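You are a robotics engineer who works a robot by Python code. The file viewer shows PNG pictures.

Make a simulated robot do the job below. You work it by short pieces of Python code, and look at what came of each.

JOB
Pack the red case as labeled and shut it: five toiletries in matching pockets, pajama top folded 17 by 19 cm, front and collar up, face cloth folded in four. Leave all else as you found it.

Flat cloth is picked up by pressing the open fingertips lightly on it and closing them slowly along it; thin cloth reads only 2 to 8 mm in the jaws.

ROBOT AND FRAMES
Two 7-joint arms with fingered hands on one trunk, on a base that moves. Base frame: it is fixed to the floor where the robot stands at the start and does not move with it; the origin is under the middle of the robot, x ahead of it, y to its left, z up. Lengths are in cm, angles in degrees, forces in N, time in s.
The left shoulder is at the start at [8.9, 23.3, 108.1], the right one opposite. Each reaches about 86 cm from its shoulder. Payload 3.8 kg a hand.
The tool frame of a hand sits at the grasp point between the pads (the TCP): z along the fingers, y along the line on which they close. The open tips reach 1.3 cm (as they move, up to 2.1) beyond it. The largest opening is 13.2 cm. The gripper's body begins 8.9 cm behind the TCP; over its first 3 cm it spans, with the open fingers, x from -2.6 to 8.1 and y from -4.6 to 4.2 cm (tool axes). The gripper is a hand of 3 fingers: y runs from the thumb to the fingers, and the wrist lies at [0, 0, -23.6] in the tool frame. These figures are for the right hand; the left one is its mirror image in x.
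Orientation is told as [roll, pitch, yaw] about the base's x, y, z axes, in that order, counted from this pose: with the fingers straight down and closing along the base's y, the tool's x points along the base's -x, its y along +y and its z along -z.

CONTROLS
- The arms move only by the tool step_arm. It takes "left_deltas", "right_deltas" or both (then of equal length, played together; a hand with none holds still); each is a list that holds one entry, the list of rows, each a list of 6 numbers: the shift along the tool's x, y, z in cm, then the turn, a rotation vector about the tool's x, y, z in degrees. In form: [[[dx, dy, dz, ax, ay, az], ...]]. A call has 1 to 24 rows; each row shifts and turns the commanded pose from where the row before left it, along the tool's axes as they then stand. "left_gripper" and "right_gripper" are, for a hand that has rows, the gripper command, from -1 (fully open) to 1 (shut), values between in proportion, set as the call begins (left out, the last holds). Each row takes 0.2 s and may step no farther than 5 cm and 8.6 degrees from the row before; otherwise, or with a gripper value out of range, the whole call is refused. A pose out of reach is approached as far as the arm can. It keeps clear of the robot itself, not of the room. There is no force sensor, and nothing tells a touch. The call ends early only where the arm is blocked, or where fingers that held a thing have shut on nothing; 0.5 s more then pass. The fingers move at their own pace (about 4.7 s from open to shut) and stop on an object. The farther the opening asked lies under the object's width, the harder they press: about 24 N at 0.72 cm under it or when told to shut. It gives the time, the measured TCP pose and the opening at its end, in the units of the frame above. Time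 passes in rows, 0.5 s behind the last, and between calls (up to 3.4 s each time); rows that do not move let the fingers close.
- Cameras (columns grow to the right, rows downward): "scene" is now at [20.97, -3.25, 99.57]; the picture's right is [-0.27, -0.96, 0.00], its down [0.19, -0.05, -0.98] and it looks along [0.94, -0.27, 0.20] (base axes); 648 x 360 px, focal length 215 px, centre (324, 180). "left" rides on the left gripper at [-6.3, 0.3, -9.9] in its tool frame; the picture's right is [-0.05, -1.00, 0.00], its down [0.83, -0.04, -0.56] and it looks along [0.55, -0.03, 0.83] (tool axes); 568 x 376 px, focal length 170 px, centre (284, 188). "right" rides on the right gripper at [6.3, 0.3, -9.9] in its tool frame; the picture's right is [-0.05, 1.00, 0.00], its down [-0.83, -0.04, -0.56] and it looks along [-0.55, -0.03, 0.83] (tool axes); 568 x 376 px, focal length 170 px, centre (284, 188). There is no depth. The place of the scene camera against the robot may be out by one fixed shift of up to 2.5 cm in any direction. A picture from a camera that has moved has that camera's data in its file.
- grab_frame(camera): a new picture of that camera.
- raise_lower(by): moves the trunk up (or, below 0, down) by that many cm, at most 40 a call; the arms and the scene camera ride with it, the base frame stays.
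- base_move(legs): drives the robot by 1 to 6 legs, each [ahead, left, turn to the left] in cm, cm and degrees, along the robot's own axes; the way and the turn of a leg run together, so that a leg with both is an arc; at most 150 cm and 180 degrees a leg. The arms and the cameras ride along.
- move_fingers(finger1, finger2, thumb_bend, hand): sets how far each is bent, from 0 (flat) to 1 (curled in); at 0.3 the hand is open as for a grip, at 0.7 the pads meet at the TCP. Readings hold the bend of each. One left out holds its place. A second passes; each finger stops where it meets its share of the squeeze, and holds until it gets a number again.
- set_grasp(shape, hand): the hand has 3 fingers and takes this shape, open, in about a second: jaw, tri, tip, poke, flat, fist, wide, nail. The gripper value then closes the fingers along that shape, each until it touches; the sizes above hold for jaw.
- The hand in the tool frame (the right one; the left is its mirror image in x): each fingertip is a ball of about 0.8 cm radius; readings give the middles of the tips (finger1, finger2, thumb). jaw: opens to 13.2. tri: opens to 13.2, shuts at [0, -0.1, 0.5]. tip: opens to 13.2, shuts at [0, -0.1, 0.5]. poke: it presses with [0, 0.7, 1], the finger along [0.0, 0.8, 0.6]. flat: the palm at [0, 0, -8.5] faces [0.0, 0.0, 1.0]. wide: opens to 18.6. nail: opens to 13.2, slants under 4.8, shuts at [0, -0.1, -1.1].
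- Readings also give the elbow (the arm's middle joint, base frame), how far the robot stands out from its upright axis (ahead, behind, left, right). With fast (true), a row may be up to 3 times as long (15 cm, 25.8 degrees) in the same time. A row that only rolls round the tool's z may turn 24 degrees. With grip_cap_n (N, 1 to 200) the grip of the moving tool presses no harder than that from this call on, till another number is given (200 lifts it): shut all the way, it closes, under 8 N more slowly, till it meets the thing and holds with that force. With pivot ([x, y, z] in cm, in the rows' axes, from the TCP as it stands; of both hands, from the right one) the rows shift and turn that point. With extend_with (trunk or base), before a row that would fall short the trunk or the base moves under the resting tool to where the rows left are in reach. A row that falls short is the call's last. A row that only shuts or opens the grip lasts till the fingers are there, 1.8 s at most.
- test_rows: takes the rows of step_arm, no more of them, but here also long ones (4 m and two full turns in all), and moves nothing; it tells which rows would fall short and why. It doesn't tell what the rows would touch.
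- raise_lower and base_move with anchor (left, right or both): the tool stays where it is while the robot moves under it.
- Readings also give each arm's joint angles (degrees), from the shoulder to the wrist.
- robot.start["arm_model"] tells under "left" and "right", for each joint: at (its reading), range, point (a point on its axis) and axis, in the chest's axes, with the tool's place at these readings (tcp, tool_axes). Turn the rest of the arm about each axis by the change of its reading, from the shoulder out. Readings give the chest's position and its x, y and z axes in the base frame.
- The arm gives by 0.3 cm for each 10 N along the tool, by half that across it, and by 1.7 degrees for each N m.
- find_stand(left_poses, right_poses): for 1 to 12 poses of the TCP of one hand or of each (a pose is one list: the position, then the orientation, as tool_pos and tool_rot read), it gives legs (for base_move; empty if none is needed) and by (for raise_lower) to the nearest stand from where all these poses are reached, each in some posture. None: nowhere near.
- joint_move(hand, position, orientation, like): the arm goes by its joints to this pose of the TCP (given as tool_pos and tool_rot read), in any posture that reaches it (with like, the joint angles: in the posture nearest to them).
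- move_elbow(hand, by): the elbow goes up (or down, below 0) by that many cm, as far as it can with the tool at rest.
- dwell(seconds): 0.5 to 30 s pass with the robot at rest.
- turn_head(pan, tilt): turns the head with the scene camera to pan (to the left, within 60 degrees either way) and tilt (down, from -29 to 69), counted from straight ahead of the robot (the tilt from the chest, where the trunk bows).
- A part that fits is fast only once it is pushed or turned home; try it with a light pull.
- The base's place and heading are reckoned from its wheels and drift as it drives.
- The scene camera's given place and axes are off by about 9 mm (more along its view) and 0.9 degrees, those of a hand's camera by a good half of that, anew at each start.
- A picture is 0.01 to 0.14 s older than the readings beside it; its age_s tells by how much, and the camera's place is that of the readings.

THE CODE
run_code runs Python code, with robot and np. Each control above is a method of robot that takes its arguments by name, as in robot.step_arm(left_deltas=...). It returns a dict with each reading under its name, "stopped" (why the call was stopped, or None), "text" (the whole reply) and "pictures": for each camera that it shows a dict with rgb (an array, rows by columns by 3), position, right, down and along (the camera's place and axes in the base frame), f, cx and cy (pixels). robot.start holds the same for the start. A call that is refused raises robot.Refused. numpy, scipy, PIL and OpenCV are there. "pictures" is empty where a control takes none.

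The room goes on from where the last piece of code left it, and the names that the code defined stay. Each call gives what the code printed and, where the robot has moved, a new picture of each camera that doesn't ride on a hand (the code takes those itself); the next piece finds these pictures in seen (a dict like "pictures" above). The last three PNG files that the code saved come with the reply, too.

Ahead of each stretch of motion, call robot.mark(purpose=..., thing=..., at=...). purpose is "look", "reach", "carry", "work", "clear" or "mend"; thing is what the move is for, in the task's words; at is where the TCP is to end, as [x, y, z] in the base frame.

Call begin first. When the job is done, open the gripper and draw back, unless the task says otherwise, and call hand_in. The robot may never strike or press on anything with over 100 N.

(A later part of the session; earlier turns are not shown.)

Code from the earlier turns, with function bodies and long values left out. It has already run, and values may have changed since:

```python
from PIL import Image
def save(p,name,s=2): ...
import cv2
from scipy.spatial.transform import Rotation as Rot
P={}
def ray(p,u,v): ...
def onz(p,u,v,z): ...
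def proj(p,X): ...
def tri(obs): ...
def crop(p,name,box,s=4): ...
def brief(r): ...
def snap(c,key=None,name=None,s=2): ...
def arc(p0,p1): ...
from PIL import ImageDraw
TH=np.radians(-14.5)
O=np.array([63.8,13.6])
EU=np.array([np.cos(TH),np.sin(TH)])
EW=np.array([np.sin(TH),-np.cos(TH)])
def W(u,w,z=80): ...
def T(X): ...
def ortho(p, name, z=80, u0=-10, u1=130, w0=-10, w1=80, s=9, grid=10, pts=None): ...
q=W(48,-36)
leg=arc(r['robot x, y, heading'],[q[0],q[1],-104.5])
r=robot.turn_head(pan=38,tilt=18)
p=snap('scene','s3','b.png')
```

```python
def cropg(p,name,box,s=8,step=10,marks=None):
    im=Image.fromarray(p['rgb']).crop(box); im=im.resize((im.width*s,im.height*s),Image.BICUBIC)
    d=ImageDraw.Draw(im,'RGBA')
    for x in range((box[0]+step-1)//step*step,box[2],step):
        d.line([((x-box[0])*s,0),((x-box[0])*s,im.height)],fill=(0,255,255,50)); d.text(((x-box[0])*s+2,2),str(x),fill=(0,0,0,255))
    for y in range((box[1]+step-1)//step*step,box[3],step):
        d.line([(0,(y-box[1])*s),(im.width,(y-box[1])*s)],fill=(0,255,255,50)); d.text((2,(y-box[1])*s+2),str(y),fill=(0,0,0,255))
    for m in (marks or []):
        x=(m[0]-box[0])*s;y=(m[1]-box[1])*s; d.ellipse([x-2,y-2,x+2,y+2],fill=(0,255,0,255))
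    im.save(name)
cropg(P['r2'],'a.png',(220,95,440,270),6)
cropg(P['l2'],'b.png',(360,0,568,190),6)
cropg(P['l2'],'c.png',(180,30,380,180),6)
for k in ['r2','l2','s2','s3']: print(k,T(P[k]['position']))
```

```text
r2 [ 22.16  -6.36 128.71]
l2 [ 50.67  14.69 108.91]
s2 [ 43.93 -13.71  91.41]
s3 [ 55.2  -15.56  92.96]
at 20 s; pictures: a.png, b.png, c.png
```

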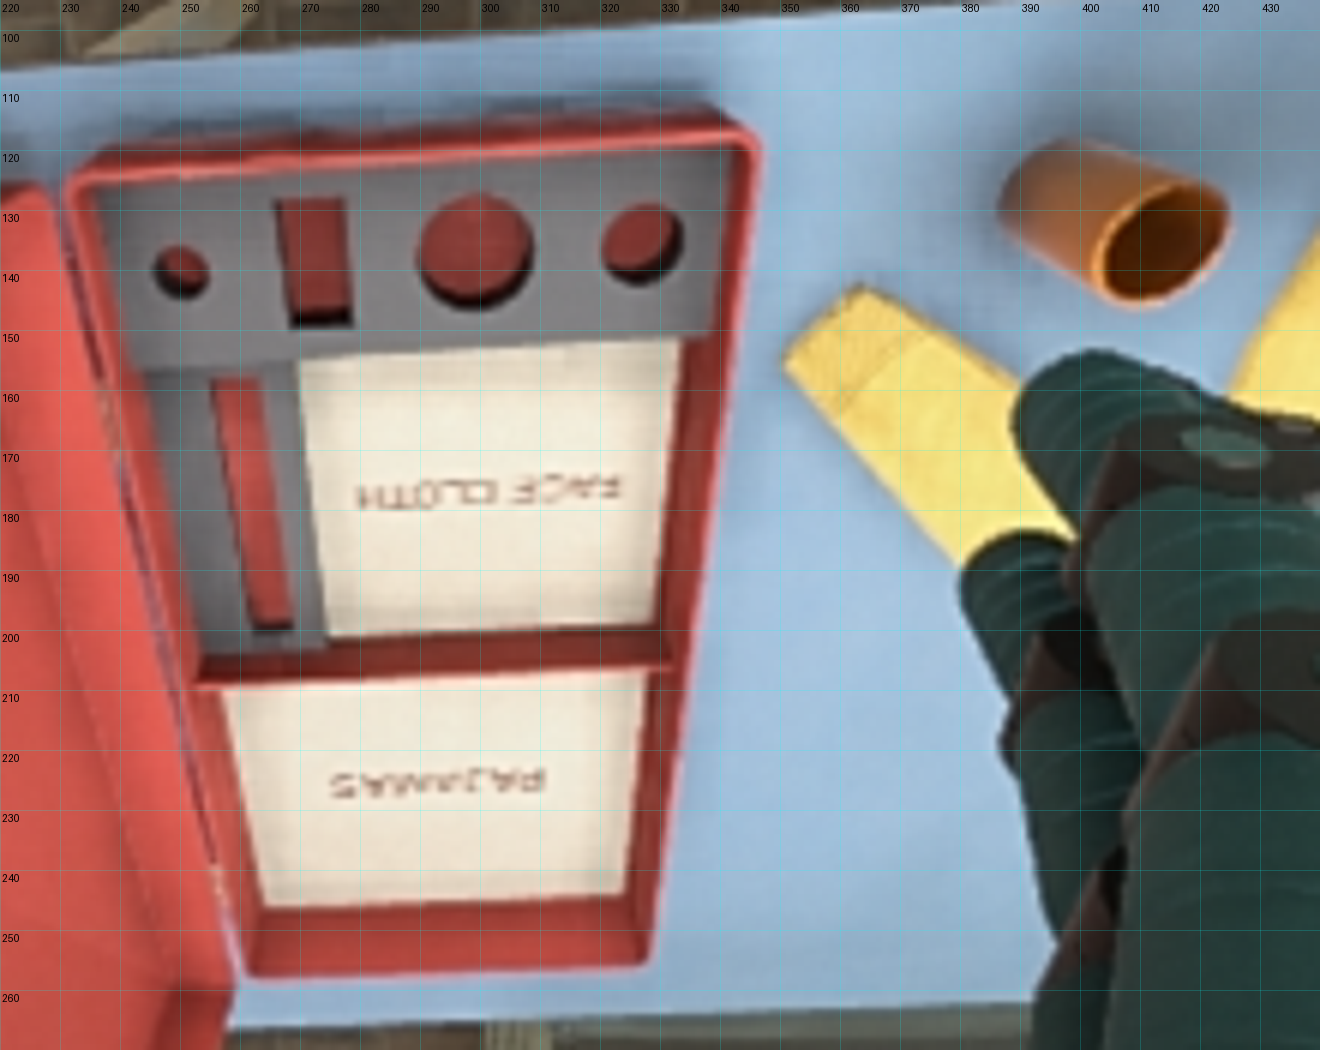

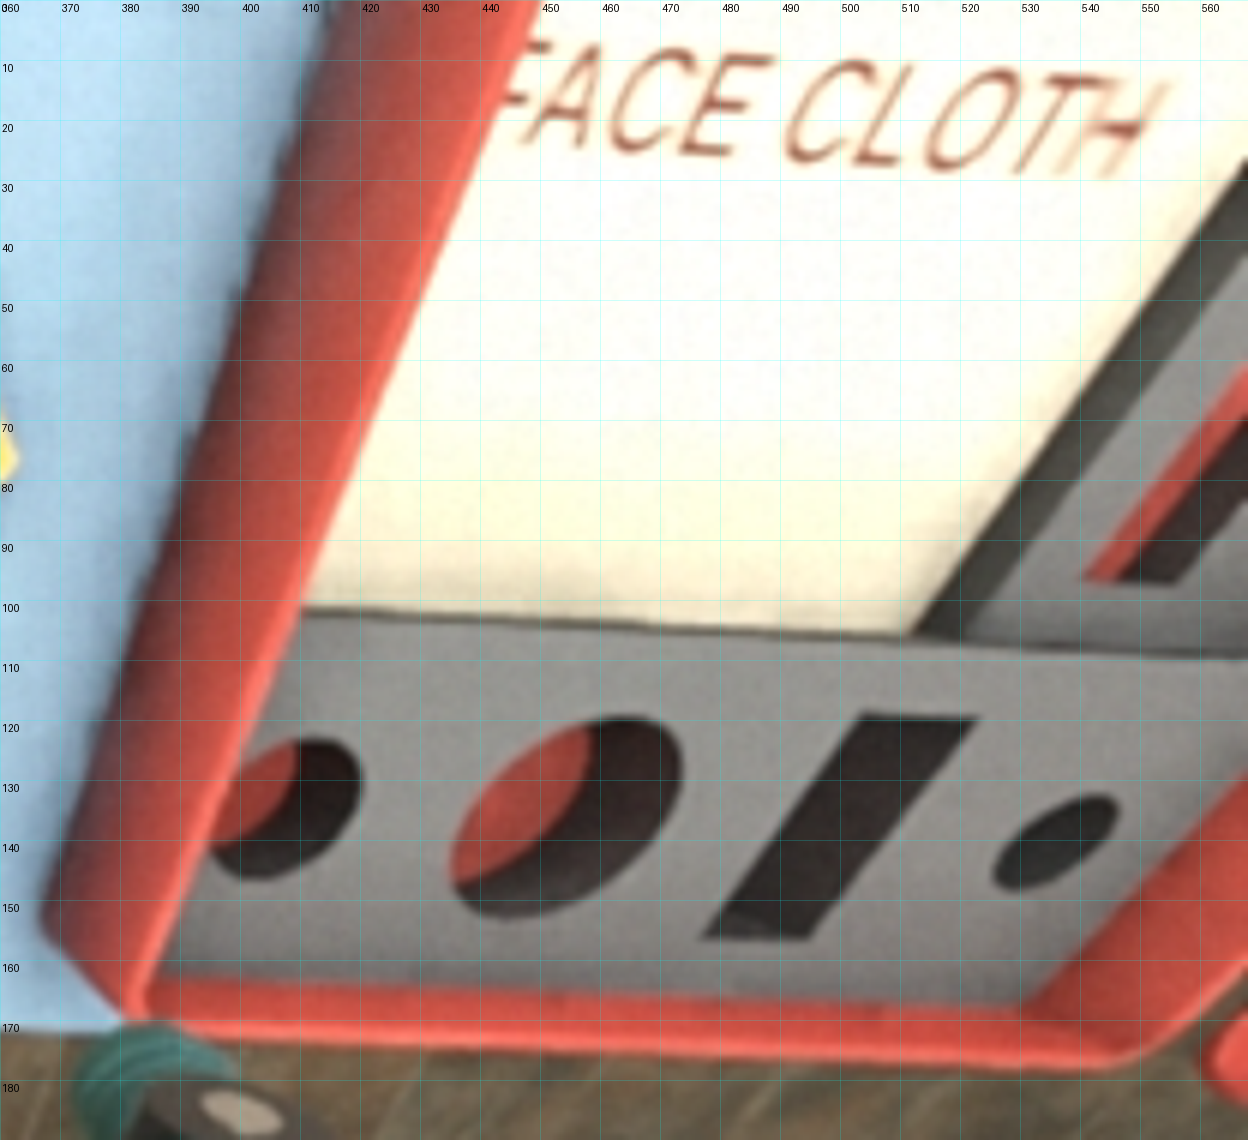

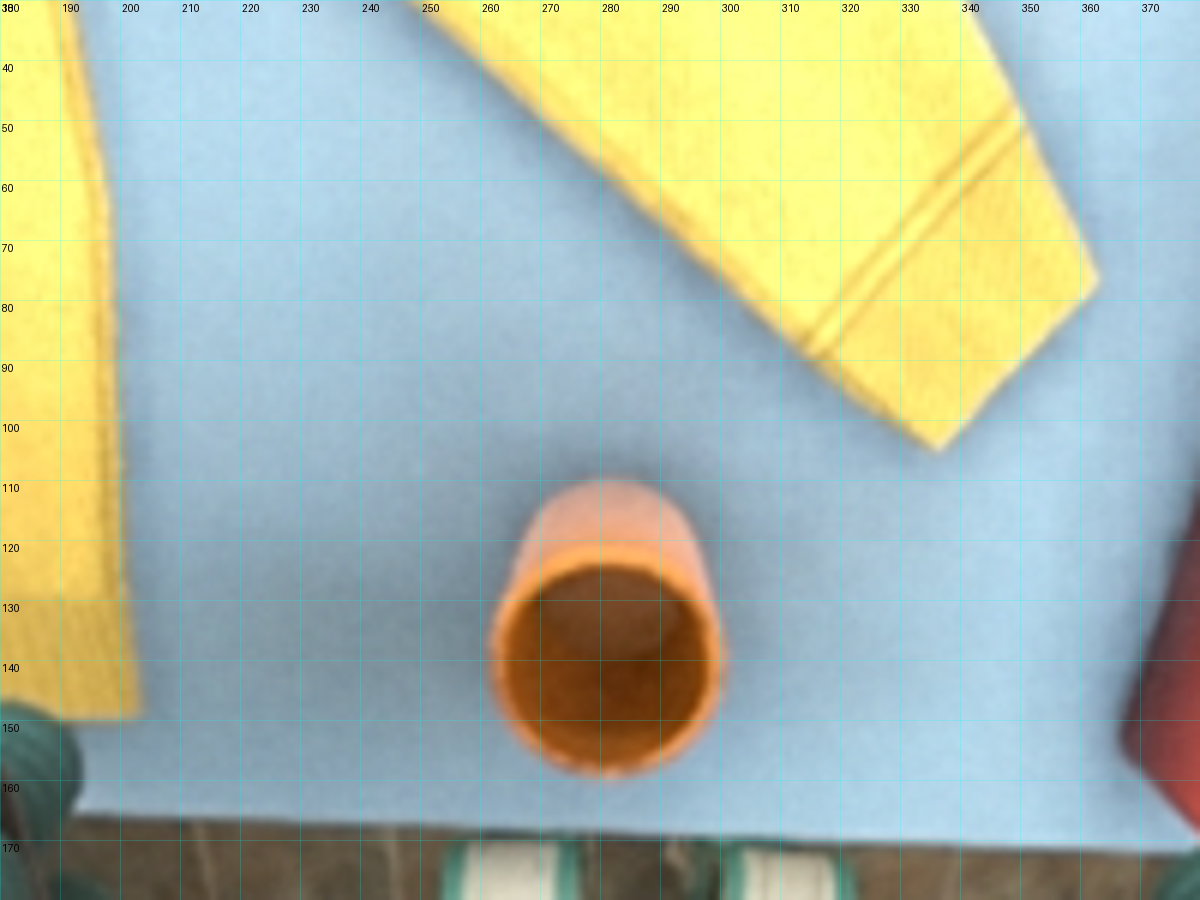

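```python
r2,l2,s2,s3=P['r2'],P['l2'],P['s2'],P['s3']
def tt(n,obs):
    X,e=tri(obs); print(n,T(X),e); return X
tt('cup top',[(r2,413.7,135.7),(l2,281.2,140.8)])
tt('cuff a',[(r2,363,142),(l2,336.3,105.3)])
tt('cuff b',[(r2,350,154.7),(l2,363.2,76.6)])
tt('hem',[(r2,456.5,106),(l2,203.7,149.7)])
tt('soap c1',[(r2,277.5,127.8),(l2,476.5,156.5)])
tt('soap c2',[(r2,265.7,128.3),(l2,494.8,156.6)])
tt('soap c3',[(r2,278.8,149),(l2,503.7,118.7)])
tt('soap c4',[(r2,268.5,149.7),(l2,523.3,119.5)])
tt('big',[(r2,299,136.8),(l2,454.3,136.2)])
tt('small',[(r2,250,140.3),(l2,535.8,140.3)])
tt('mid',[(r2,327,135.4),(l2,407,134.7)])
tt('slot c',[(r2,263.4,157.7),(l2,540,96.7)])
tt('slot c2',[(r2,254.8,158),(l2,556,97.3)])
tt('rim corner',[(r2,345,117.8),(l2,382,170.5)])
tt('rim corner2',[(r2,232.5,124.5),(l2,547,177.3)])
tt('O',[(r2,293,177.3),(l2,522,20)])
for k in ['r2','l2']:
    print(P[k]['along'],P[k]['right'])
print(r['right_tool_pos'],r['right_tool_rot'])
```

```text
cup top [51.01  7.87 89.36] [3.0, 4.8]
cuff a [43.09 11.12 82.31] [1.1, 2.2]
cuff b [40.15 14.68 82.21] [0.7, 1.9]
hem [64.06  3.51 82.03] [4.7, 4.8]
soap c1 [19.93  5.   84.13] [0.1, 0.2]
soap c2 [16.88  4.99 84.01] [0.0, 0.1]
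soap c3 [19.8  10.63 84.12] [0.2, 0.5]
soap c4 [16.98 10.62 84.14] [0.2, 0.7]
big [25.3   7.86 84.  ] [0.6, 1.4]
small [12.35  7.76 83.91] [0.3, 0.8]
mid [32.56  7.92 84.23] [0.7, 1.4]
slot c [15.08 13.41 82.71] [0.5, 1.7]
slot c2 [12.55 13.41 82.55] [0.5, 1.8]
rim corner [35.82  3.28 86.7 ] [0.9, 1.4]
rim corner2 [ 9.41  2.88 86.4 ] [0.5, 1.1]
O [23.42 20.85 82.32] [0.3, 1.4]
[-0.17 -0.53 -0.83] [ 0.95 -0.31  0.  ]
[ 0.12  0.54 -0.83] [-0.98  0.22  0.01]
[84.94, 8.14, 118.79] [0.2, -0.2, -105.2]
at 20 s; pictures: none, as the robot has not moved
```

```python
def edge_pts(p,cols,v0,v1,fn,sign=1):
    a=fn(p['rgb'].astype(float)); out=[]
    for c in cols:
        lo=int(v0(c));hi=int(v1(c))
        prof=a[lo:hi,c-1:c+2].mean(1); g=np.diff(prof)*sign; i=np.argmax(g)
        j=np.arange(max(i-2,0),min(i+3,len(g))); wg=np.clip(g[j],0,None)
        out.append((c+.5,lo+1+(j*wg).sum()/wg.sum()))
    return np.array(out)
blue=lambda a:a[...,2]
e=edge_pts(r2,range(210,566,20),lambda c:107.5-(c-205)*24/362-6,lambda c:107.5-(c-205)*24/362+6,blue,1)
c=np.polyfit(e[:,0],e[:,1],1); print(np.round(e[:,1]-np.polyval(c,e[:,0]),2)); print([T(onz(r2,*q,80.5))[:2] for q in e[::3]])
e=edge_pts(l2,list(range(5,140,15))+list(range(200,370,15)),lambda c:159+c*13/380-6,lambda c:159+c*13/380+6,blue,-1)
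c=np.polyfit(e[:,0],e[:,1],1); print(np.round(e[:,1]-np.polyval(c,e[:,0]),2)); print([T(onz(l2,*q,80.5))[:2] for q in e[::3]])
for nm,p,pts in [('s2',s2,[(1,302),(323,239),(647,181)]),('s3',s3,[(150,166),(324,268),(483,359)])]:
    print(nm,[T(onz(p,*q,80.5))[:2] for q in pts])
ortho(l2,'a.png',z=81,u0=0,u1=100,w0=-5,w1=35,s=12,grid=5)
ortho(r2,'b.png',z=81,u0=0,u1=100,w0=-5,w1=35,s=12,grid=5)
```

```text
[ 0.2   0.06  0.36 -0.05 -0.   -0.01 -0.19 -0.12 -0.07 -0.22 -0.28 -0.36
 -0.14  0.17  0.07  0.33  0.14  0.11]
[array([ 2.9 , -0.31]), array([18.48, -0.31]), array([33.7 , -0.28]), array([48.58, -0.22]), array([63.16, -0.14]), array([77.49,  0.02])]
[-0.42 -0.4  -0.31 -0.08 -0.1  -0.27  2.51 -0.27 -0.19  0.02 -0.13  0.1
 -0.18 -0.02 -0.04  0.05 -0.34  0.05 -0.08  0.03  0.05]
[array([99.44,  0.81]), array([91.81,  0.65]), array([84.31,  0.03]), array([65.35,  0.3 ]), array([57.13,  0.25]), array([48.79,  0.1 ]), array([40.31,  0.02])]
s2 [array([58.62, -1.44]), array([40.48, -1.33]), array([ 0.68, -2.01])]
s3 [array([117.  ,  -1.24]), array([64.07, -3.85]), array([53.27, -4.26])]
at 20 s; pictures: a.png, b.png
```

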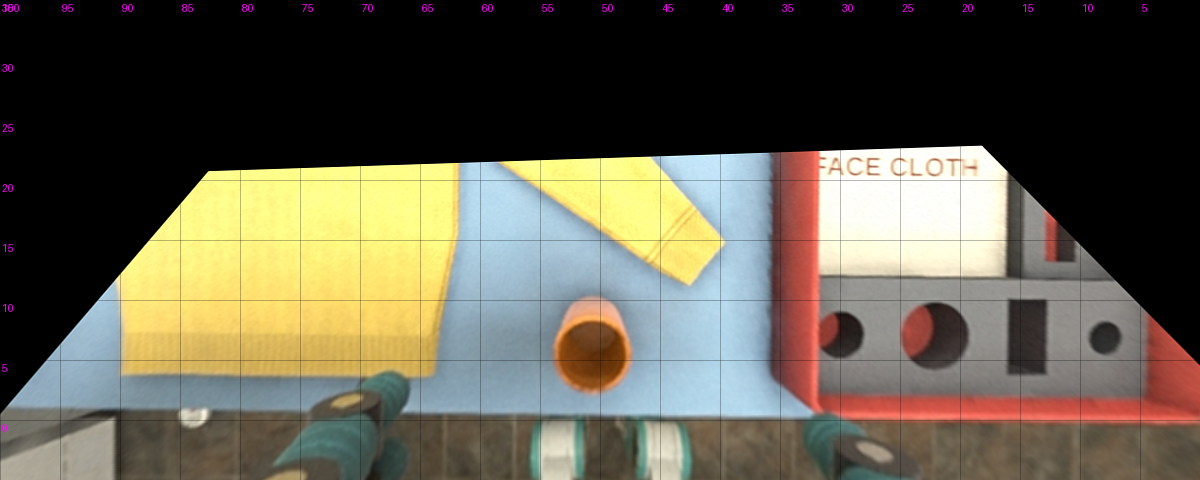

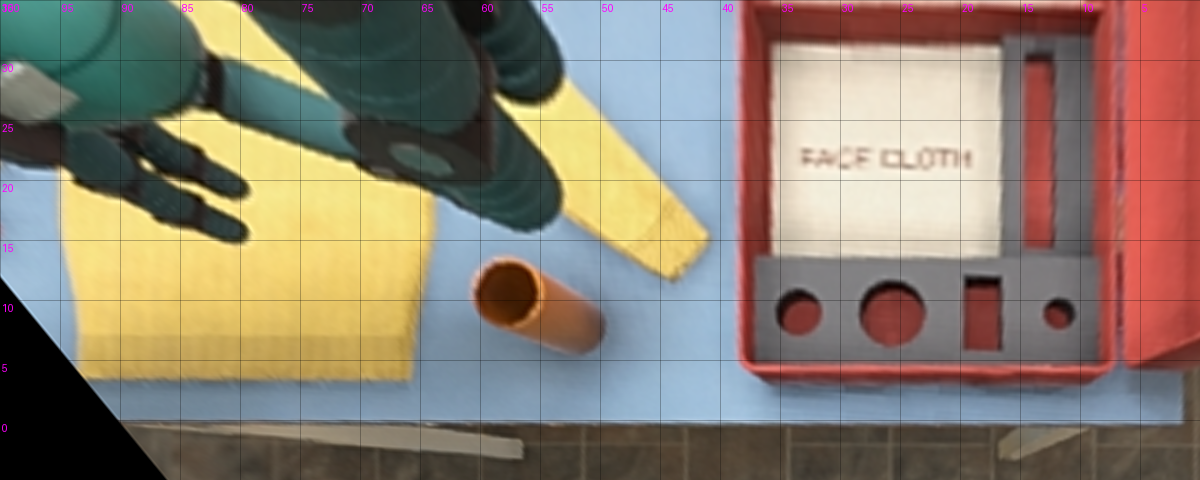

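```python
from scipy.optimize import least_squares
from scipy.spatial.transform import Slerp
from scipy.ndimage import map_coordinates, gaussian_filter
R0=np.diag([-1.,1,-1])
def Rm(rpy): return Rot.from_euler('xyz',rpy,degrees=True).as_matrix()@R0
def rpy(R): return Rot.from_matrix(R@R0).as_euler('xyz',degrees=True)
def RT(psi=0,tw=0,tu=0):
    # psi: yaw from facing the table; tw: fingers lean toward +w; tu: fingers lean toward +u
    Rf=Rot.from_euler('z',np.degrees(TH)-90,degrees=True).as_matrix()
    return Rf@Rot.from_rotvec([tu,-tw,0],degrees=True).as_matrix()@Rot.from_euler('z',psi,degrees=True).as_matrix()@R0
ST=dict(r)
def upd(x):
    global ST
    if 'left_tool_pos' in x: ST=dict(x)
    return x
def pose(h): return np.array(ST[h+'_tool_pos'],float),Rm(ST[h+'_tool_rot'])
def show():
    for h in ['left','right']:
        p,R=pose(h); e=ST[h+'_tool_rot']
        print(h,T(p),'rot',e[0],e[1],'psi %.1f'%((e[2]-np.degrees(TH)+90+180)%360-180),'grip',ST[h+'_grip_width'],'tips z',[t[2] for t in ST[h+'_fingertips']],'q',ST[h+'_joint angles'],'elb',T(ST[h+'_elbow']))
    b=ST['robot x, y, heading']; print('base',T(b[:2])[:2],'%.1f'%(b[2]-np.degrees(TH)+90),'chest',T(ST['chest position']),ST['trunk travel left (down, up)'],'t',ST['time_s'],'stopped',ST['stopped'])
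def G(wd): return float(np.clip(1-2*wd/13.2,-1,1))
AM=robot.start['arm_model']
def fk(h,q,chest=None):
    m=AM[h]; Rr=np.eye(3); t=np.zeros(3); pts=[]
    for i in range(7):
        a=np.array(m['axis'][i]);a/=np.linalg.norm(a);p0=np.array(m['point'][i])
        pts.append(Rr@p0+t)
        Ri=Rot.from_rotvec(a*np.radians(q[i]-m['at'][i])).as_matrix()
        t=t+Rr@(p0-Ri@p0); Rr=Rr@Ri
    p=Rr@np.array(m['tcp'])+t; R=Rr@np.array(m['tool_axes']).T
    cp,cR=chest if chest is not None else (np.array(ST['chest position']),np.array(ST['chest axes']).T)
    return cR@p+cp,cR@R,np.array(pts)@cR.T+cp
for h in ['left','right']:
    p,R,pts=fk(h,ST[h+'_joint angles']); print(p,pose(h)[0],rpy(R),pts[3])
def circ(c,rad,n=48,a0=0,a1=360):
    a=np.radians(np.linspace(a0,a1,n)); return np.array([W(c[0]+rad*np.cos(t),c[1]+rad*np.sin(t),c[2]) for t in a])
def projs(p,X):
    d=np.array(X,float)-p['position']; a=d@p['along']
    return np.stack([p['cx']+p['f']*(d@p['right'])/a,p['cy']+p['f']*(d@p['down'])/a],-1)
# cup from l2
top=[(261.6,140),(301.0,140),(281,160),(267,154),(295,154.5)]
bot=[(281.5,109.7),(271,113.5),(292,113.5)]
def res(x):
    u,w,rad,zt=x; o=[]
    for q in top: o.append(np.linalg.norm(T(onz(l2,*q,zt))[:2]-[u,w])-rad)
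    for q in bot: o.append(np.linalg.norm(T(onz(l2,*q,80.4))[:2]-[u,w])-rad)
    return o
s=least_squares(res,[51,8,2.4,87]); print(s.x,s.fun)
print(robot.test_rows(left_deltas=[[[0,0,13,0,0,0],[0,0,-8,0,0,0],[0,-26,0,0,0,0]]])['text'])
```

```text
[110.45  -7.27  99.13] [110.48  -7.27  99.14] [  -0.43   -0.22 -105.72] [140.06  -9.72 117.98]
[ 84.9    8.14 118.78] [ 84.94   8.14 118.79] [   0.17   -0.21 -105.24] [ 73.6   33.59 131.23]
[50.64  7.84  2.44 88.25] [-0.02 -0.01  0.01  0.01 -0.01 -0.04  0.03  0.03]
every row is in reach
left fingertips at the last pose, as now bent (base frame): [[92.1, -3.4, 93.8], [92.8, -1.1, 93.8], [78.1, 1.8, 94.0]]
at 20 s; pictures: scene
```

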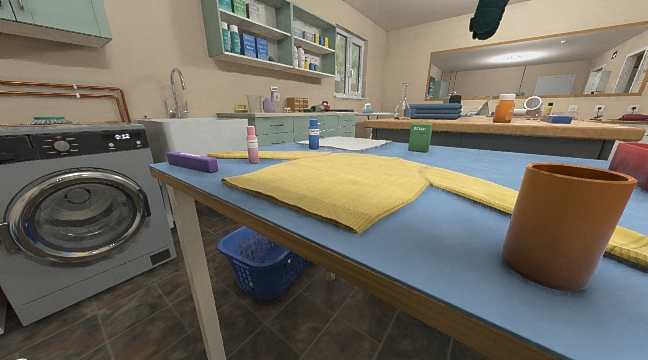

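```python
CMD={}
def curve(p0,R0_,wps,blend=3.0,vmax=3.2,amax=7.5):
    # dense polyline with rounded corners; returns the cost along it, positions, rotations
    ps=[np.array(p0,float)]+[np.array(w[0],float) for w in wps]; Rs=[R0_]
    for w in wps: Rs.append(w[1] if len(w)>1 and w[1] is not None else Rs[-1])
    rr=Rot.from_matrix(np.array(Rs)); n=len(ps)-1
    L=[max(np.linalg.norm(ps[i+1]-ps[i]),np.degrees((rr[i].inv()*rr[i+1]).magnitude())*vmax/amax,1e-3) for i in range(n)]
    S=np.concatenate([[0],np.cumsum(L)]); s=np.linspace(0,S[-1],600)
    X=np.stack([np.interp(s,S,[p[k] for p in ps]) for k in range(3)],1)
    for i in range(1,n):
        b=min(blend,L[i-1]/2,L[i]/2); m=np.abs(s-S[i])<b
        if b<0.05: continue
        A=ps[i]-(ps[i]-ps[i-1])*b/L[i-1]; B=ps[i]+(ps[i+1]-ps[i])*b/L[i]; t=((s[m]-S[i]+b)/(2*b))[:,None]
        X[m]=(1-t)**2*A+2*t*(1-t)*ps[i]+t*t*B
    return s,X,Slerp(S,rr)
def ease(n,k=2.5):
    t=np.arange(n)+.5; v=np.minimum(1,np.minimum(t/k,(n-t)/k)); c=np.cumsum(v); return c/c[-1],v.max()/v.sum()
def rows_from(p,R,poses):
    rows=[]
    for q,Q in poses:
        rows.append([float(x) for x in np.concatenate([R.T@(q-p),Rot.from_matrix(R.T@Q).as_rotvec(degrees=True)])]); p,R=q,Q
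    return rows
def start_pose(h):
    return pose(h)
def plan(left=None,right=None,v=3.2,blend=3.0,nmin=2,amax=7.5):
    C={h:curve(*start_pose(h),w,blend,v,amax) for h,w in [('left',left),('right',right)] if w}
    Lm=max(c[0][-1] for c in C.values()); n=nmin
    while ease(n)[1]*Lm>v: n+=1
    f=ease(n)[0]; out={}
    for h,(s,X,sl) in C.items():
        ss=np.clip(f*s[-1],0,sl.times[-1]); out[h]=[(np.array([np.interp(a,s,X[:,k]) for k in range(3)]),sl(a).as_matrix()) for a in ss]
    return out
def test(left=None,right=None,**k):
    kw={}
    for h,w in [('left',left),('right',right)]:
        if w:
            poses=[];Rl=start_pose(h)[1]
            for x in w:
                Rl=x[1] if len(x)>1 and x[1] is not None else Rl; poses.append((np.array(x[0],float),Rl))
            kw[h+'_deltas']=[rows_from(*start_pose(h),poses)]
    if len(kw)==2:
        n=max(len(v[0]) for v in kw.values())
        for v in kw.values(): v[0]+= [[0.]*6]*(n-len(v[0]))
    t=robot.test_rows(**kw)['text']; print('\n'.join(l for l in t.split('\n') if 'fingertips at' not in l))
def play(pl,lg=None,rg=None,cap=None,quiet=False,**kw2):
    rows={h:rows_from(*start_pose(h),ps) for h,ps in pl.items()}
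    n=len(next(iter(rows.values()))); nc=-(-n//24); sz=-(-n//nc)
    for i in range(0,n,sz):
        kw={h+'_deltas':[rw[i:i+sz]] for h,rw in rows.items()}
        if i==0:
            if lg is not None: kw['left_gripper']=G(lg)
            if rg is not None: kw['right_gripper']=G(rg)
            if cap: kw['grip_cap_n']=cap
        x=upd(robot.step_arm(**kw,**kw2))
        if x['stopped']: print('STOPPED',x['stopped']); break
    for h,ps in pl.items():
        CMD[h]=ps[-1]
        if not quiet: print(h,'rows',n,'err(uwz)',T(pose(h)[0])-T(ps[-1][0]))
    if not quiet: show()
    return x
def go(left=None,right=None,lg=None,rg=None,cap=None,v=3.2,blend=3.0,nmin=2,amax=7.5,quiet=False,**kw):
    return play(plan(left,right,v,blend,nmin,amax),lg,rg,cap,quiet,**kw)
def grip(lg=None,rg=None,cap=None,n=1,quiet=False):
    kw={}
    if lg is not None: kw.update(left_deltas=[[[0.]*6]*n],left_gripper=G(lg))
    if rg is not None: kw.update(right_deltas=[[[0.]*6]*n],right_gripper=G(rg))
    if cap: kw['grip_cap_n']=cap
    x=upd(robot.step_arm(**kw))
    if not quiet: show()
    return x
def hs(h,key,name=None,s=2):
    p=snap(h,key,name,s); p['tcp'],p['R']=pose(h); p['hand']=h; p['base']=list(ST['robot x, y, heading']); return p
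for k,h in [('l2','left'),('r2','right')]:
    P[k]['tcp'],P[k]['R']=pose(h); P[k]['hand']=h
robot.mark(purpose='reach',thing='cup (toiletry)',at=W(50.64,7.84,86.5).tolist())
go(left=[(W(50.64,7.84,91.0),RT(0))],lg=8.0,v=1.5)
p=hs('left','l3','a.png')
```

```text
left rows 8 err(uwz) [-0.03 -0.01 -0.04]
left [50.61  7.83 90.96] rot 0.1 0.1 psi -0.1 grip 7.97 tips z [0.65, 0.65, 0.54] q [120.8, 50.2, -73.9, 111.1, -78.7, 90.5, -1.2] elb [ 80.25   4.36 113.8 ]
right [ 21.82  -0.   118.79] rot 0.2 -0.2 psi -0.7 grip 13.18 tips z [0.55, 0.5, 0.4] q [20.9, 141.6, 43.7, 94.0, -35.2, 107.1, 132.7] elb [  4.48 -21.81 131.2 ]
base [ 47.71 -35.55] -0.8 chest [ 47.47 -31.01 106.9 ] [-37.0, 11.2] t 21.8 stopped None
at 22 s; pictures: scene, a.png
```

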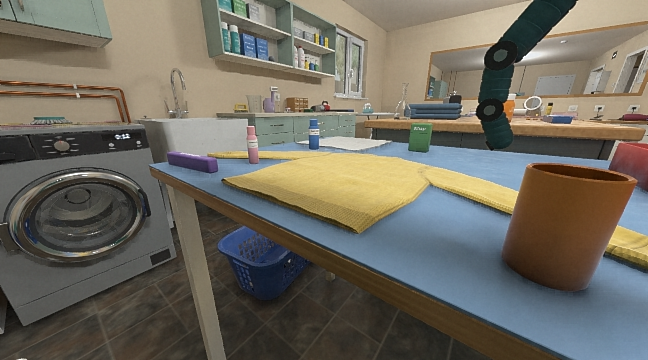

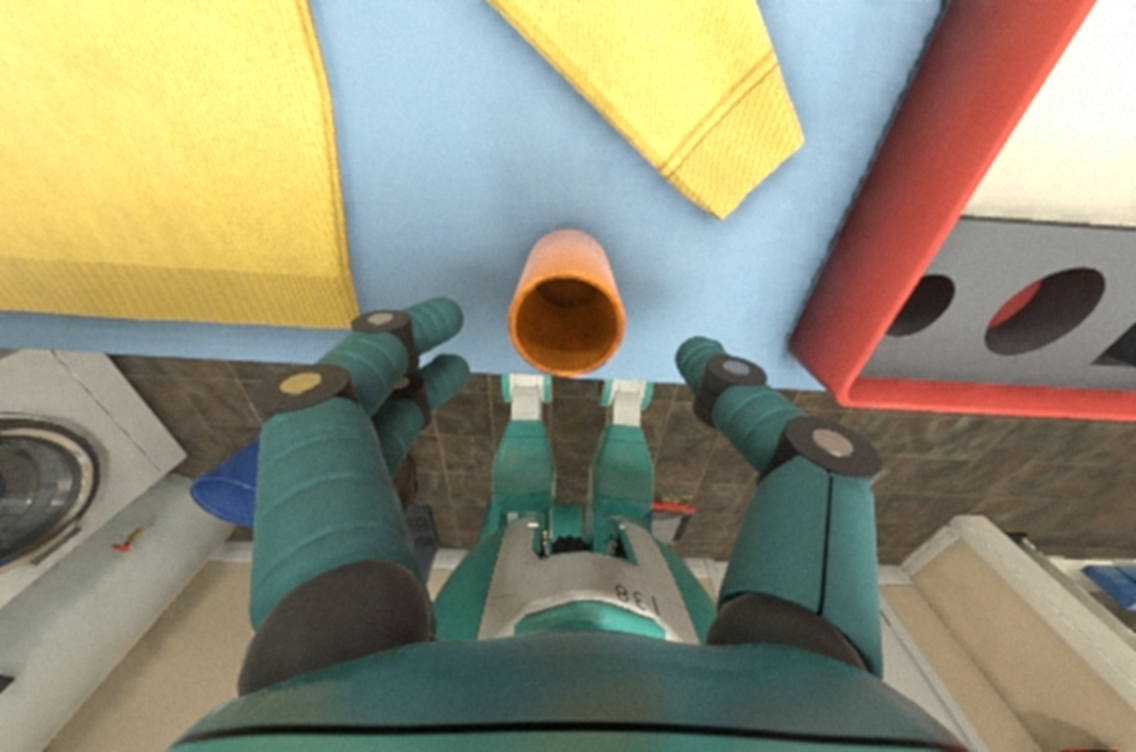

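```python
l3=P['l3']
def fitcirc(views,x0,rng=3.0,it=4,a0=0,a1=360,free=(0,1,2,3),sign=0,n=60,chan=None):
    # circle (u,w,z,r) fitted to colour edges in several pictures
    x=np.array(x0,float)
    for k in range(it):
        obs=[]
        for p in views:
            c=projs(p,circ(x[:3],x[3],n,a0,a1)); c2=projs(p,circ(x[:3],x[3]*1.05,n,a0,a1)); nn=c2-c; nn/=np.linalg.norm(nn,axis=1)[:,None]
            ts=np.arange(-rng,rng+.01,.25); img=gaussian_filter(p['rgb'].astype(float),(.5,.5,0))
            Q=c[:,None]+nn[:,None]*ts[None,:,None]
            pr=np.stack([map_coordinates(img[...,j],[Q[...,1]-.5,Q[...,0]-.5],order=1,mode='nearest') for j in range(3)],-1)
            if chan is not None:
                g=np.gradient(pr@np.array(chan,float),axis=1)
            else: g=np.linalg.norm(np.gradient(pr,axis=1),axis=-1)
            g=gaussian_filter(g,(0,1.5)); i=g.argmax(1); wt=g.max(1); wt=np.clip(wt/np.percentile(wt,70),0,1)
            obs.append((p,c+nn*ts[i][:,None],nn,wt))
        def rs(y):
            z=x.copy(); z[list(free)]=y
            return np.concatenate([((projs(p,circ(z[:3],z[3],n,a0,a1))-q)*nn).sum(1)*wt for p,q,nn,wt in obs])
        s=least_squares(rs,x[list(free)],loss='soft_l1',f_scale=.4); x[list(free)]=s.x
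    return x,round(float(np.sqrt(np.mean(s.fun**2))),2)
print('cup inner rim',fitcirc([l2,l3],[50.64,7.84,88.25,2.2],chan=[1,1,0],rng=2.5))
cropg(l3,'a.png',(160,50,420,200),5)
tt('cuff a',[(l3,361.3,110),(l2,336.3,105.3)])
tt('cuff b',[(l3,402.5,71),(l2,363.2,76.6)])
print('big',fitcirc([l2,l3],[24.5,7.6,83,2.6],chan=[0,1,1],rng=5,it=6))
```

```text
cup inner rim (array([50.66,  7.59, 87.39,  2.19]), 0.3)
cuff a [42.54 11.21 80.97] [0.4, 0.2]
cuff b [39.33 14.85 80.42] [0.1, 0.1]
big (array([24.19,  7.6 , 83.03,  2.62]), 0.25)
at 22 s; pictures: a.png
```

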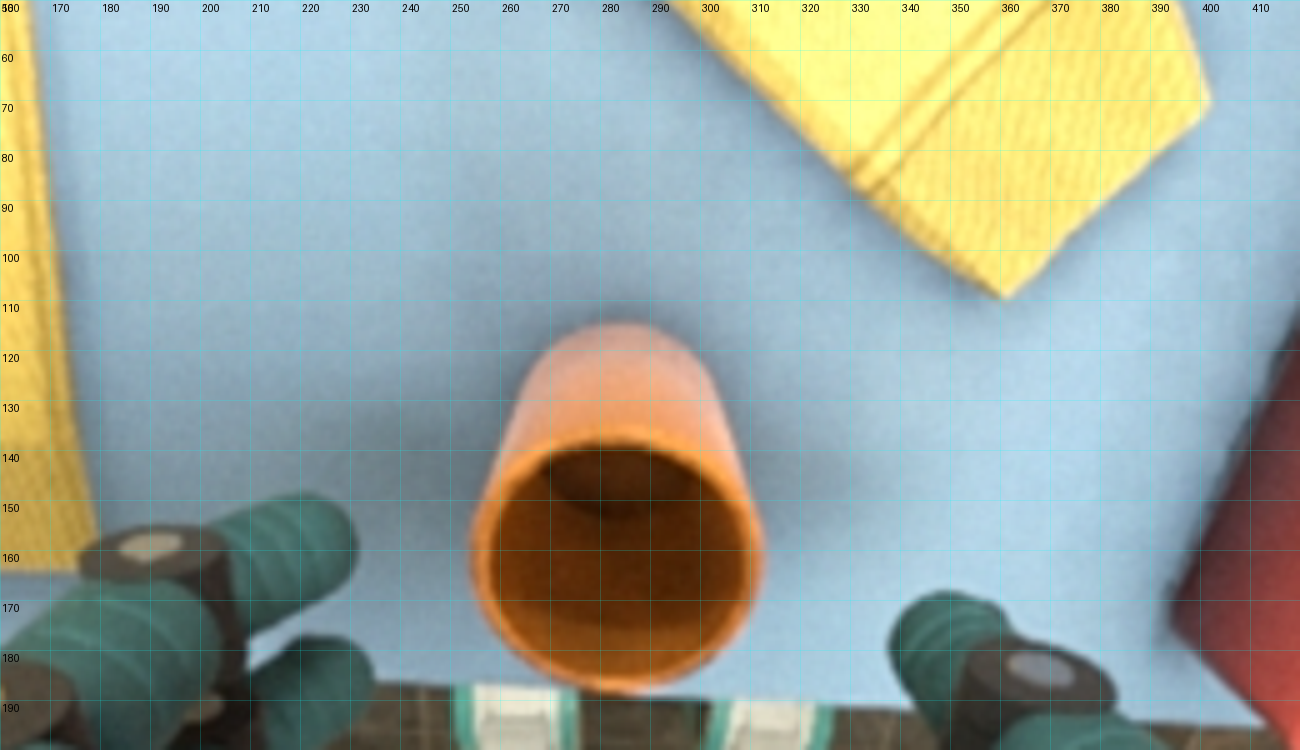

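```python
go(left=[(W(50.66,7.62,85.9),RT(0))],lg=6.4,v=1.5,quiet=True)
grip(lg=0,cap=8,n=4)
p=hs('left','l4','a.png')
print(ST['left_fingertips'])
```

```text
left [50.63  7.7  86.01] rot 0.1 0.1 psi 0.0 grip 4.31 tips z [0.48, 0.45, 0.38] q [116.9, 49.2, -77.9, 112.6, -84.2, 86.0, -0.2] elb [ 80.34   4.72 111.49]
right [ 21.83  -0.01 118.79] rot 0.2 -0.2 psi -0.7 grip 13.18 tips z [0.55, 0.5, 0.4] q [20.8, 141.6, 43.7, 94.1, -35.2, 107.0, 132.7] elb [  4.48 -21.83 131.3 ]
base [ 47.71 -35.55] -0.8 chest [ 47.46 -31.02 106.95] [-37.0, 11.2] t 25.9 stopped None
[[-1.24, 3.0, 0.48], [1.15, 2.88, 0.45], [0.03, -3.05, 0.38]]
at 26 s; pictures: scene, a.png
```

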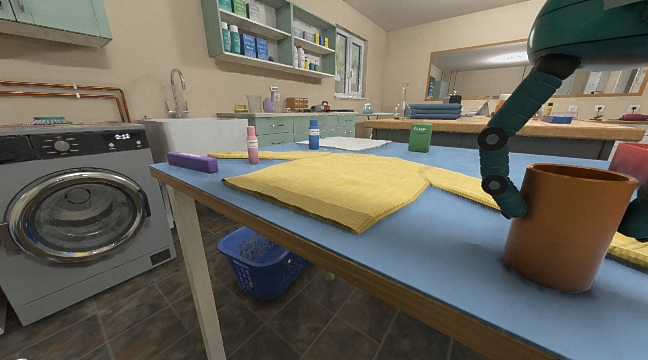

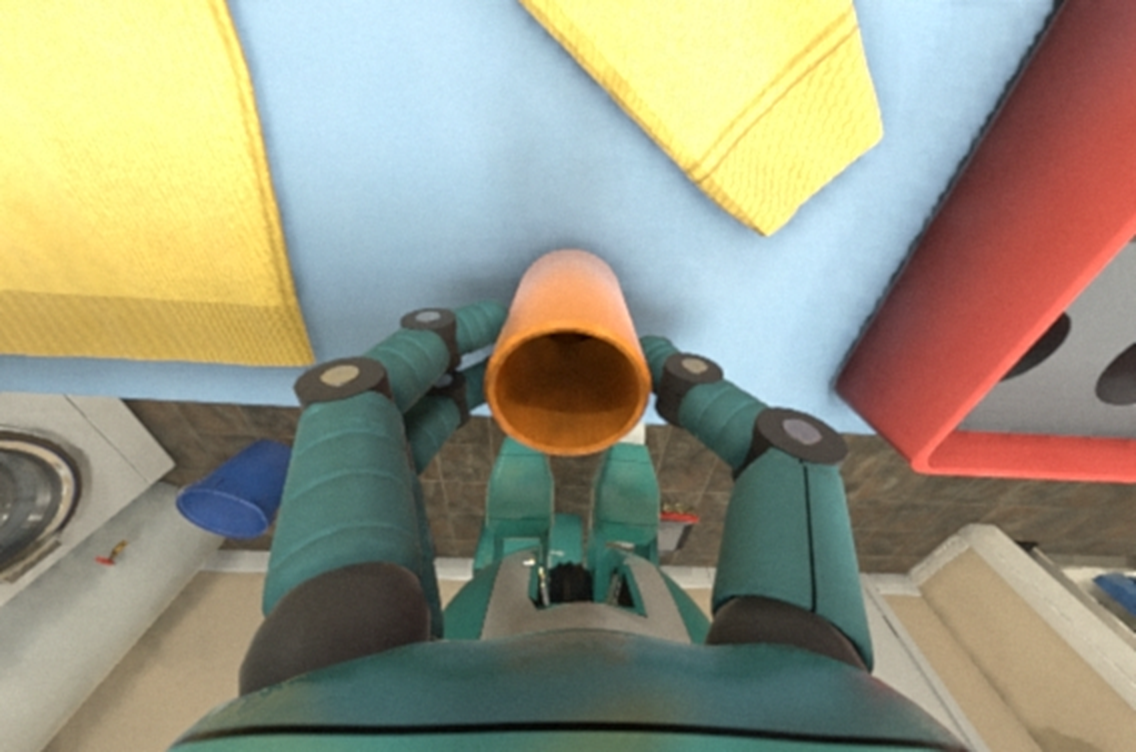

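```python
L=[(W(50.66,7.62,94.3),RT(0)),(W(24.2,7.6,94.3),RT(0)),(W(24.2,7.6,91.0),RT(0))]
Rr=[(W(13,-13,114),RT(60)),(W(12,-14,110),RT(90))]
test(L,Rr)
robot.mark(purpose='carry',thing='cup (toiletry)',at=W(24.2,7.6,86.8).tolist())
go(left=L,right=Rr,v=2.8)
p=hs('left','l5','a.png')
```

```text
every row is in reach
left rows 16 err(uwz) [-0.04  0.03  0.  ]
right rows 16 err(uwz) [-0.02  0.02 -0.05]
left [24.16  7.63 91.  ] rot -0.3 0.0 psi -0.1 grip 4.31 tips z [0.48, 0.45, 0.38] q [133.1, 2.3, -76.4, 55.3, -79.0, 91.0, -7.7] elb [ 53.44   0.86 113.39]
right [ 11.98 -13.98 109.95] rot 0.0 -0.1 psi 90.0 grip 13.18 tips z [0.55, 0.5, 0.4] q [105.8, 132.5, -30.5, 130.0, -36.0, 112.3, 42.5] elb [ -4.78 -34.8  120.1 ]
base [ 47.71 -35.55] -0.8 chest [ 47.46 -31.   106.85] [-37.0, 11.2] t 29.5 stopped None
at 30 s; pictures: scene, a.png
```

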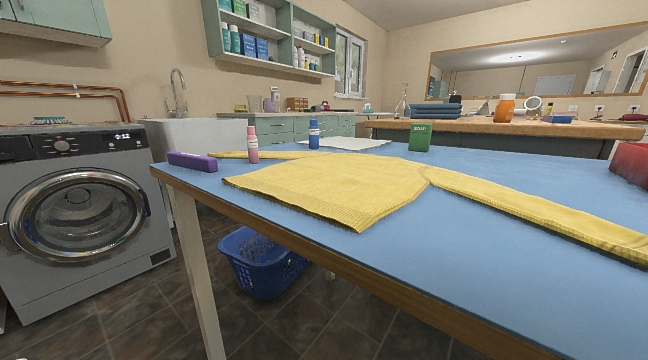

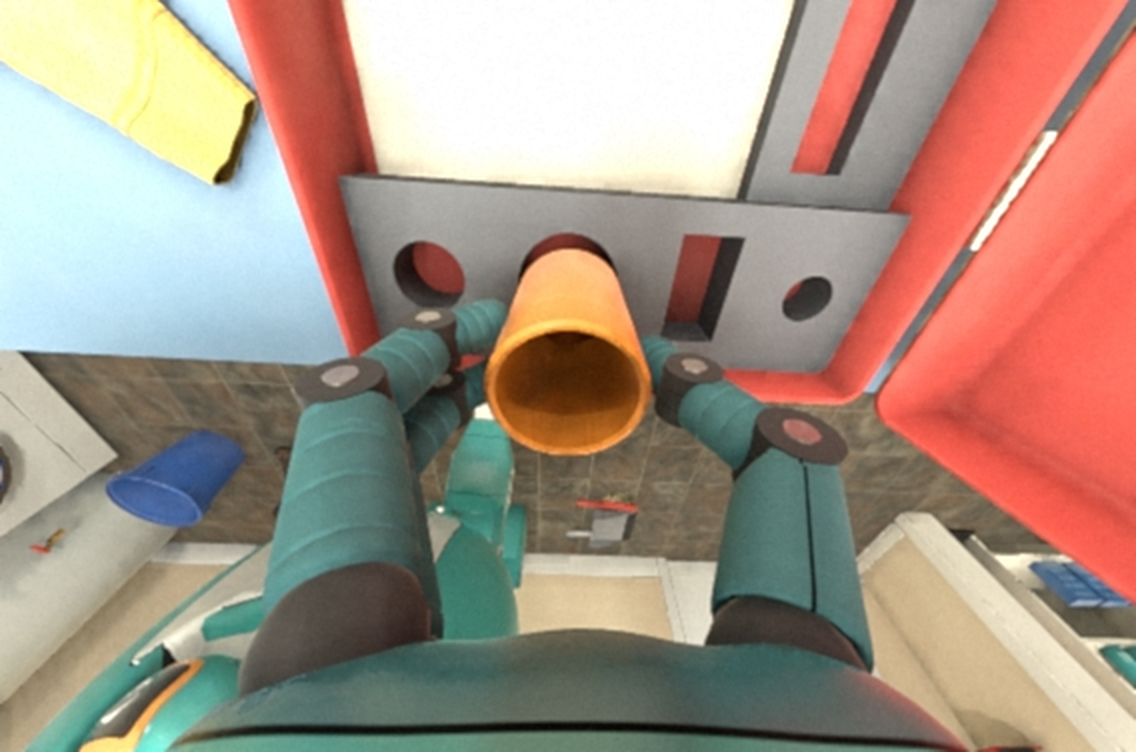

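```python
l5=P['l5']; l4=P['l4']
print('mid',fitcirc([l2,l5],[31.6,7.6,83,1.8],chan=[0,1,1],rng=4,it=6), fitcirc([l5],[31.6,7.6,83,1.8],chan=[0,1,1],rng=4,it=6,free=(0,1,3)))
print('small',fitcirc([l2,l5],[11.2,7.6,83,1.25],chan=[0,1,1],rng=4,it=6), fitcirc([l5],[11.2,7.6,83,1.25],chan=[0,1,1],rng=4,it=6,free=(0,1,3)))
print('big',fitcirc([l5],[24.2,7.6,83,2.62],chan=[0,1,1],rng=3,it=6,a0=20,a1=160,free=(0,1)))
print('cup foot on table',fitcirc([l3,l4],[50.65,7.6,80.0,2.4],rng=3,it=6,a0=25,a1=155,free=(0,1)))
print('cup foot now',fitcirc([l5],[24.2,7.6,85.0,2.4],rng=2,it=6,a0=25,a1=155,free=(0,1)))
cropg(l5,'a.png',(160,70,460,200),4,marks=projs(l5,circ([24.2,7.6,83],2.62,24)).tolist()+projs(l5,circ([24.2,7.6,85],2.4,24)).tolist())
for n,q in [('soap1',(342,117.5)),('soap2',(372.5,118.7)),('soap3',(331,168.5)),('soap4',(356,170))]: print(n,T(onz(l5,*q,83)))
tt('soap c3',[(l5,342,117.5),(l2,503.7,118.7)])
tt('soap c2',[(l5,356,170),(l2,494.8,156.6)])
tt('slot c',[(l5,395.5,86),(l2,540,96.7)])
tt('slot c2',[(l5,419.5,87.3),(l2,556,97.3)])
tt('rim c2',[(l5,428,202),(l2,547,177.3)])
```

```text
mid (array([31.45,  7.72, 82.9 ,  1.83]), 0.49) (array([31.4 ,  7.81, 83.  ,  1.81]), 0.41)
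small (array([10.91,  7.51, 82.9 ,  1.27]), 0.62) (array([11.01,  7.58, 83.  ,  1.27]), 0.14)
big (array([24.13,  7.73, 83.  ,  2.62]), 0.17)
cup foot on table (array([50.58,  7.78, 80.  ,  2.4 ]), 0.4)
cup foot now (array([24.06,  7.73, 85.  ,  2.4 ]), 0.32)
soap1 [18.55 10.56 83.  ]
soap2 [15.51 10.59 83.  ]
soap3 [18.5   4.95 83.  ]
soap4 [15.52  4.89 83.  ]
soap c3 [18.57 10.5  83.08] [0.8, 0.6]
soap c2 [15.39  4.67 82.84] [1.0, 0.7]
slot c [13.5  13.32 81.46] [1.0, 0.7]
slot c2 [11.1  13.32 81.46] [1.1, 0.8]
rim c2 [ 6.54  1.94 84.78] [0.1, 0.1]
at 30 s; pictures: a.png
```

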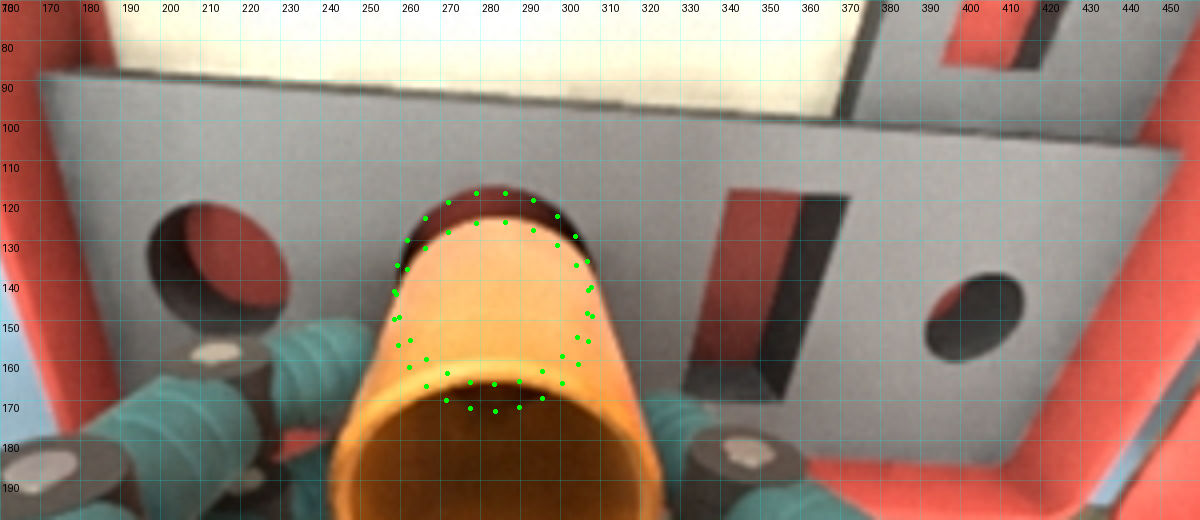

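```python
go(left=[(W(24.23,7.62,86.5),RT(0))],v=1.0)
p=hs('left','l6','a.png')
```

```text
left rows 7 err(uwz) [0.02 0.   0.04]
left [24.25  7.62 86.54] rot 0.0 -0.4 psi -0.1 grip 4.31 tips z [0.48, 0.45, 0.38] q [129.3, 1.5, -79.3, 57.1, -81.6, 87.4, -6.5] elb [ 53.5    1.25 110.99]
right [ 11.99 -13.98 109.97] rot 0.0 -0.1 psi 89.9 grip 13.18 tips z [0.55, 0.5, 0.4] q [105.8, 132.5, -30.4, 130.0, -36.0, 112.3, 42.6] elb [ -4.76 -34.71 120.08]
base [ 47.71 -35.55] -0.8 chest [ 47.47 -31.   106.85] [-37.0, 11.2] t 31.2 stopped None
at 31 s; pictures: scene, a.png
```

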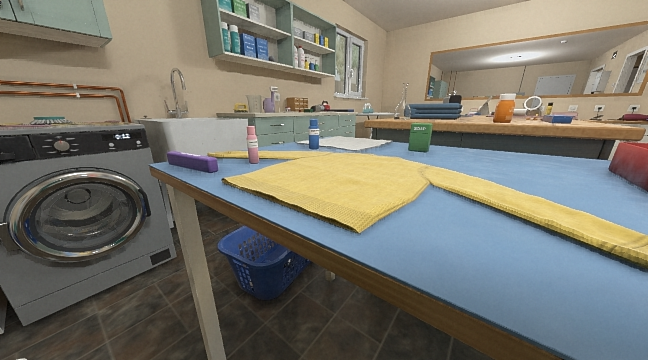

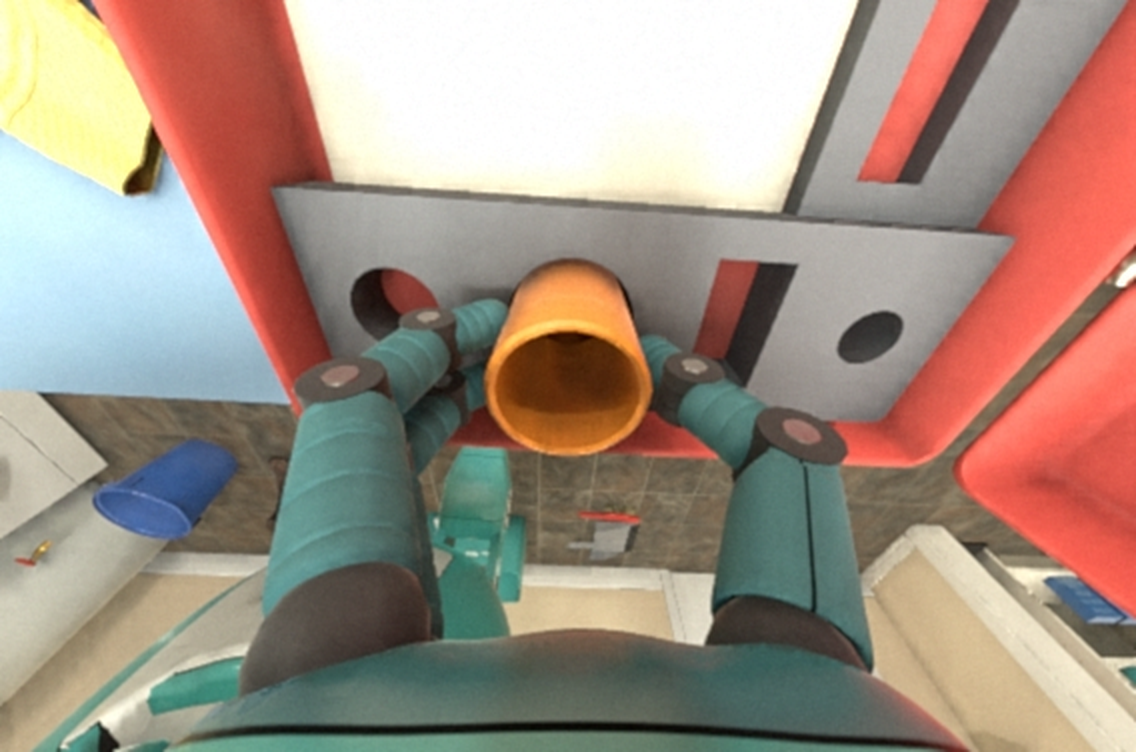

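```python
l6=P['l6']
tt('138',[(l2,313,262),(l3,319,300)])
tt('plate tip L',[(l2,258,242),(l3,256,259),(l4,251,281)])
tt('plate tip',[(l2,318,243),(l3,312,261),(l4,316,276)])
tt('knee',[(l2,265,182),(l3,262,193)])
tt('thigh top',[(l2,265,201),(l3,263,211),(l4,261,227)])
robot.mark(purpose='clear',thing='cup (toiletry)',at=W(24.2,7.6,96).tolist())
grip(lg=6.3,quiet=True)
go(left=[(W(24.23,7.62,96),RT(0))],v=2.5)
p=hs('left','l7','a.png')
def rp(p,R): return list(map(float,p))+list(map(float,rpy(R)))
for tw in [0,10,20]:
    x=robot.find_stand(right_poses=[rp(W(74.5,55,87),RT(90,tw))],left_poses=[rp(W(101,16,87),RT(90))]); print(x['text'])
```

```text
138 [ 42.78 -20.42  86.04] [0.2, 0.3]
plate tip L [ 56.96 -29.4   73.02] [1.7, 3.2, 1.6]
plate tip [ 38.34 -35.36  68.49] [5.1, 3.7, 2.3]
knee [ 56.   -16.16  58.86] [0.3, 0.4]
thigh top [ 55.52 -20.53  63.16] [1.4, 2.7, 1.3]
left rows 7 err(uwz) [-0.02  0.04 -0.06]
left [24.21  7.66 95.94] rot 0.3 -0.1 psi -0.1 grip 6.2 tips z [0.5, 0.5, 0.5] q [138.0, 2.0, -73.8, 50.6, -76.6, 96.0, -10.0] elb [ 52.74  -0.2  115.9 ]
right [ 11.99 -13.98 109.97] rot 0.0 -0.1 psi 89.9 grip 13.18 tips z [0.55, 0.5, 0.4] q [105.8, 132.5, -30.4, 130.0, -36.0, 112.3, 42.6] elb [ -4.76 -34.71 120.08]
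base [ 47.71 -35.55] -0.8 chest [ 47.47 -31.   106.85] [-37.0, 11.2] t 34.4 stopped None
legs: [[22.5, 30.0, 0.0], [0.0, 0.0, 30.0]]
by: 0.0
legs: [[22.5, 22.5, 0.0], [0.0, 0.0, 30.0]]
by: 0.0
legs: [[22.5, 30.0, 0.0], [0.0, 0.0, 15.0]]
by: 0.0
at 34 s; pictures: scene, a.png
```

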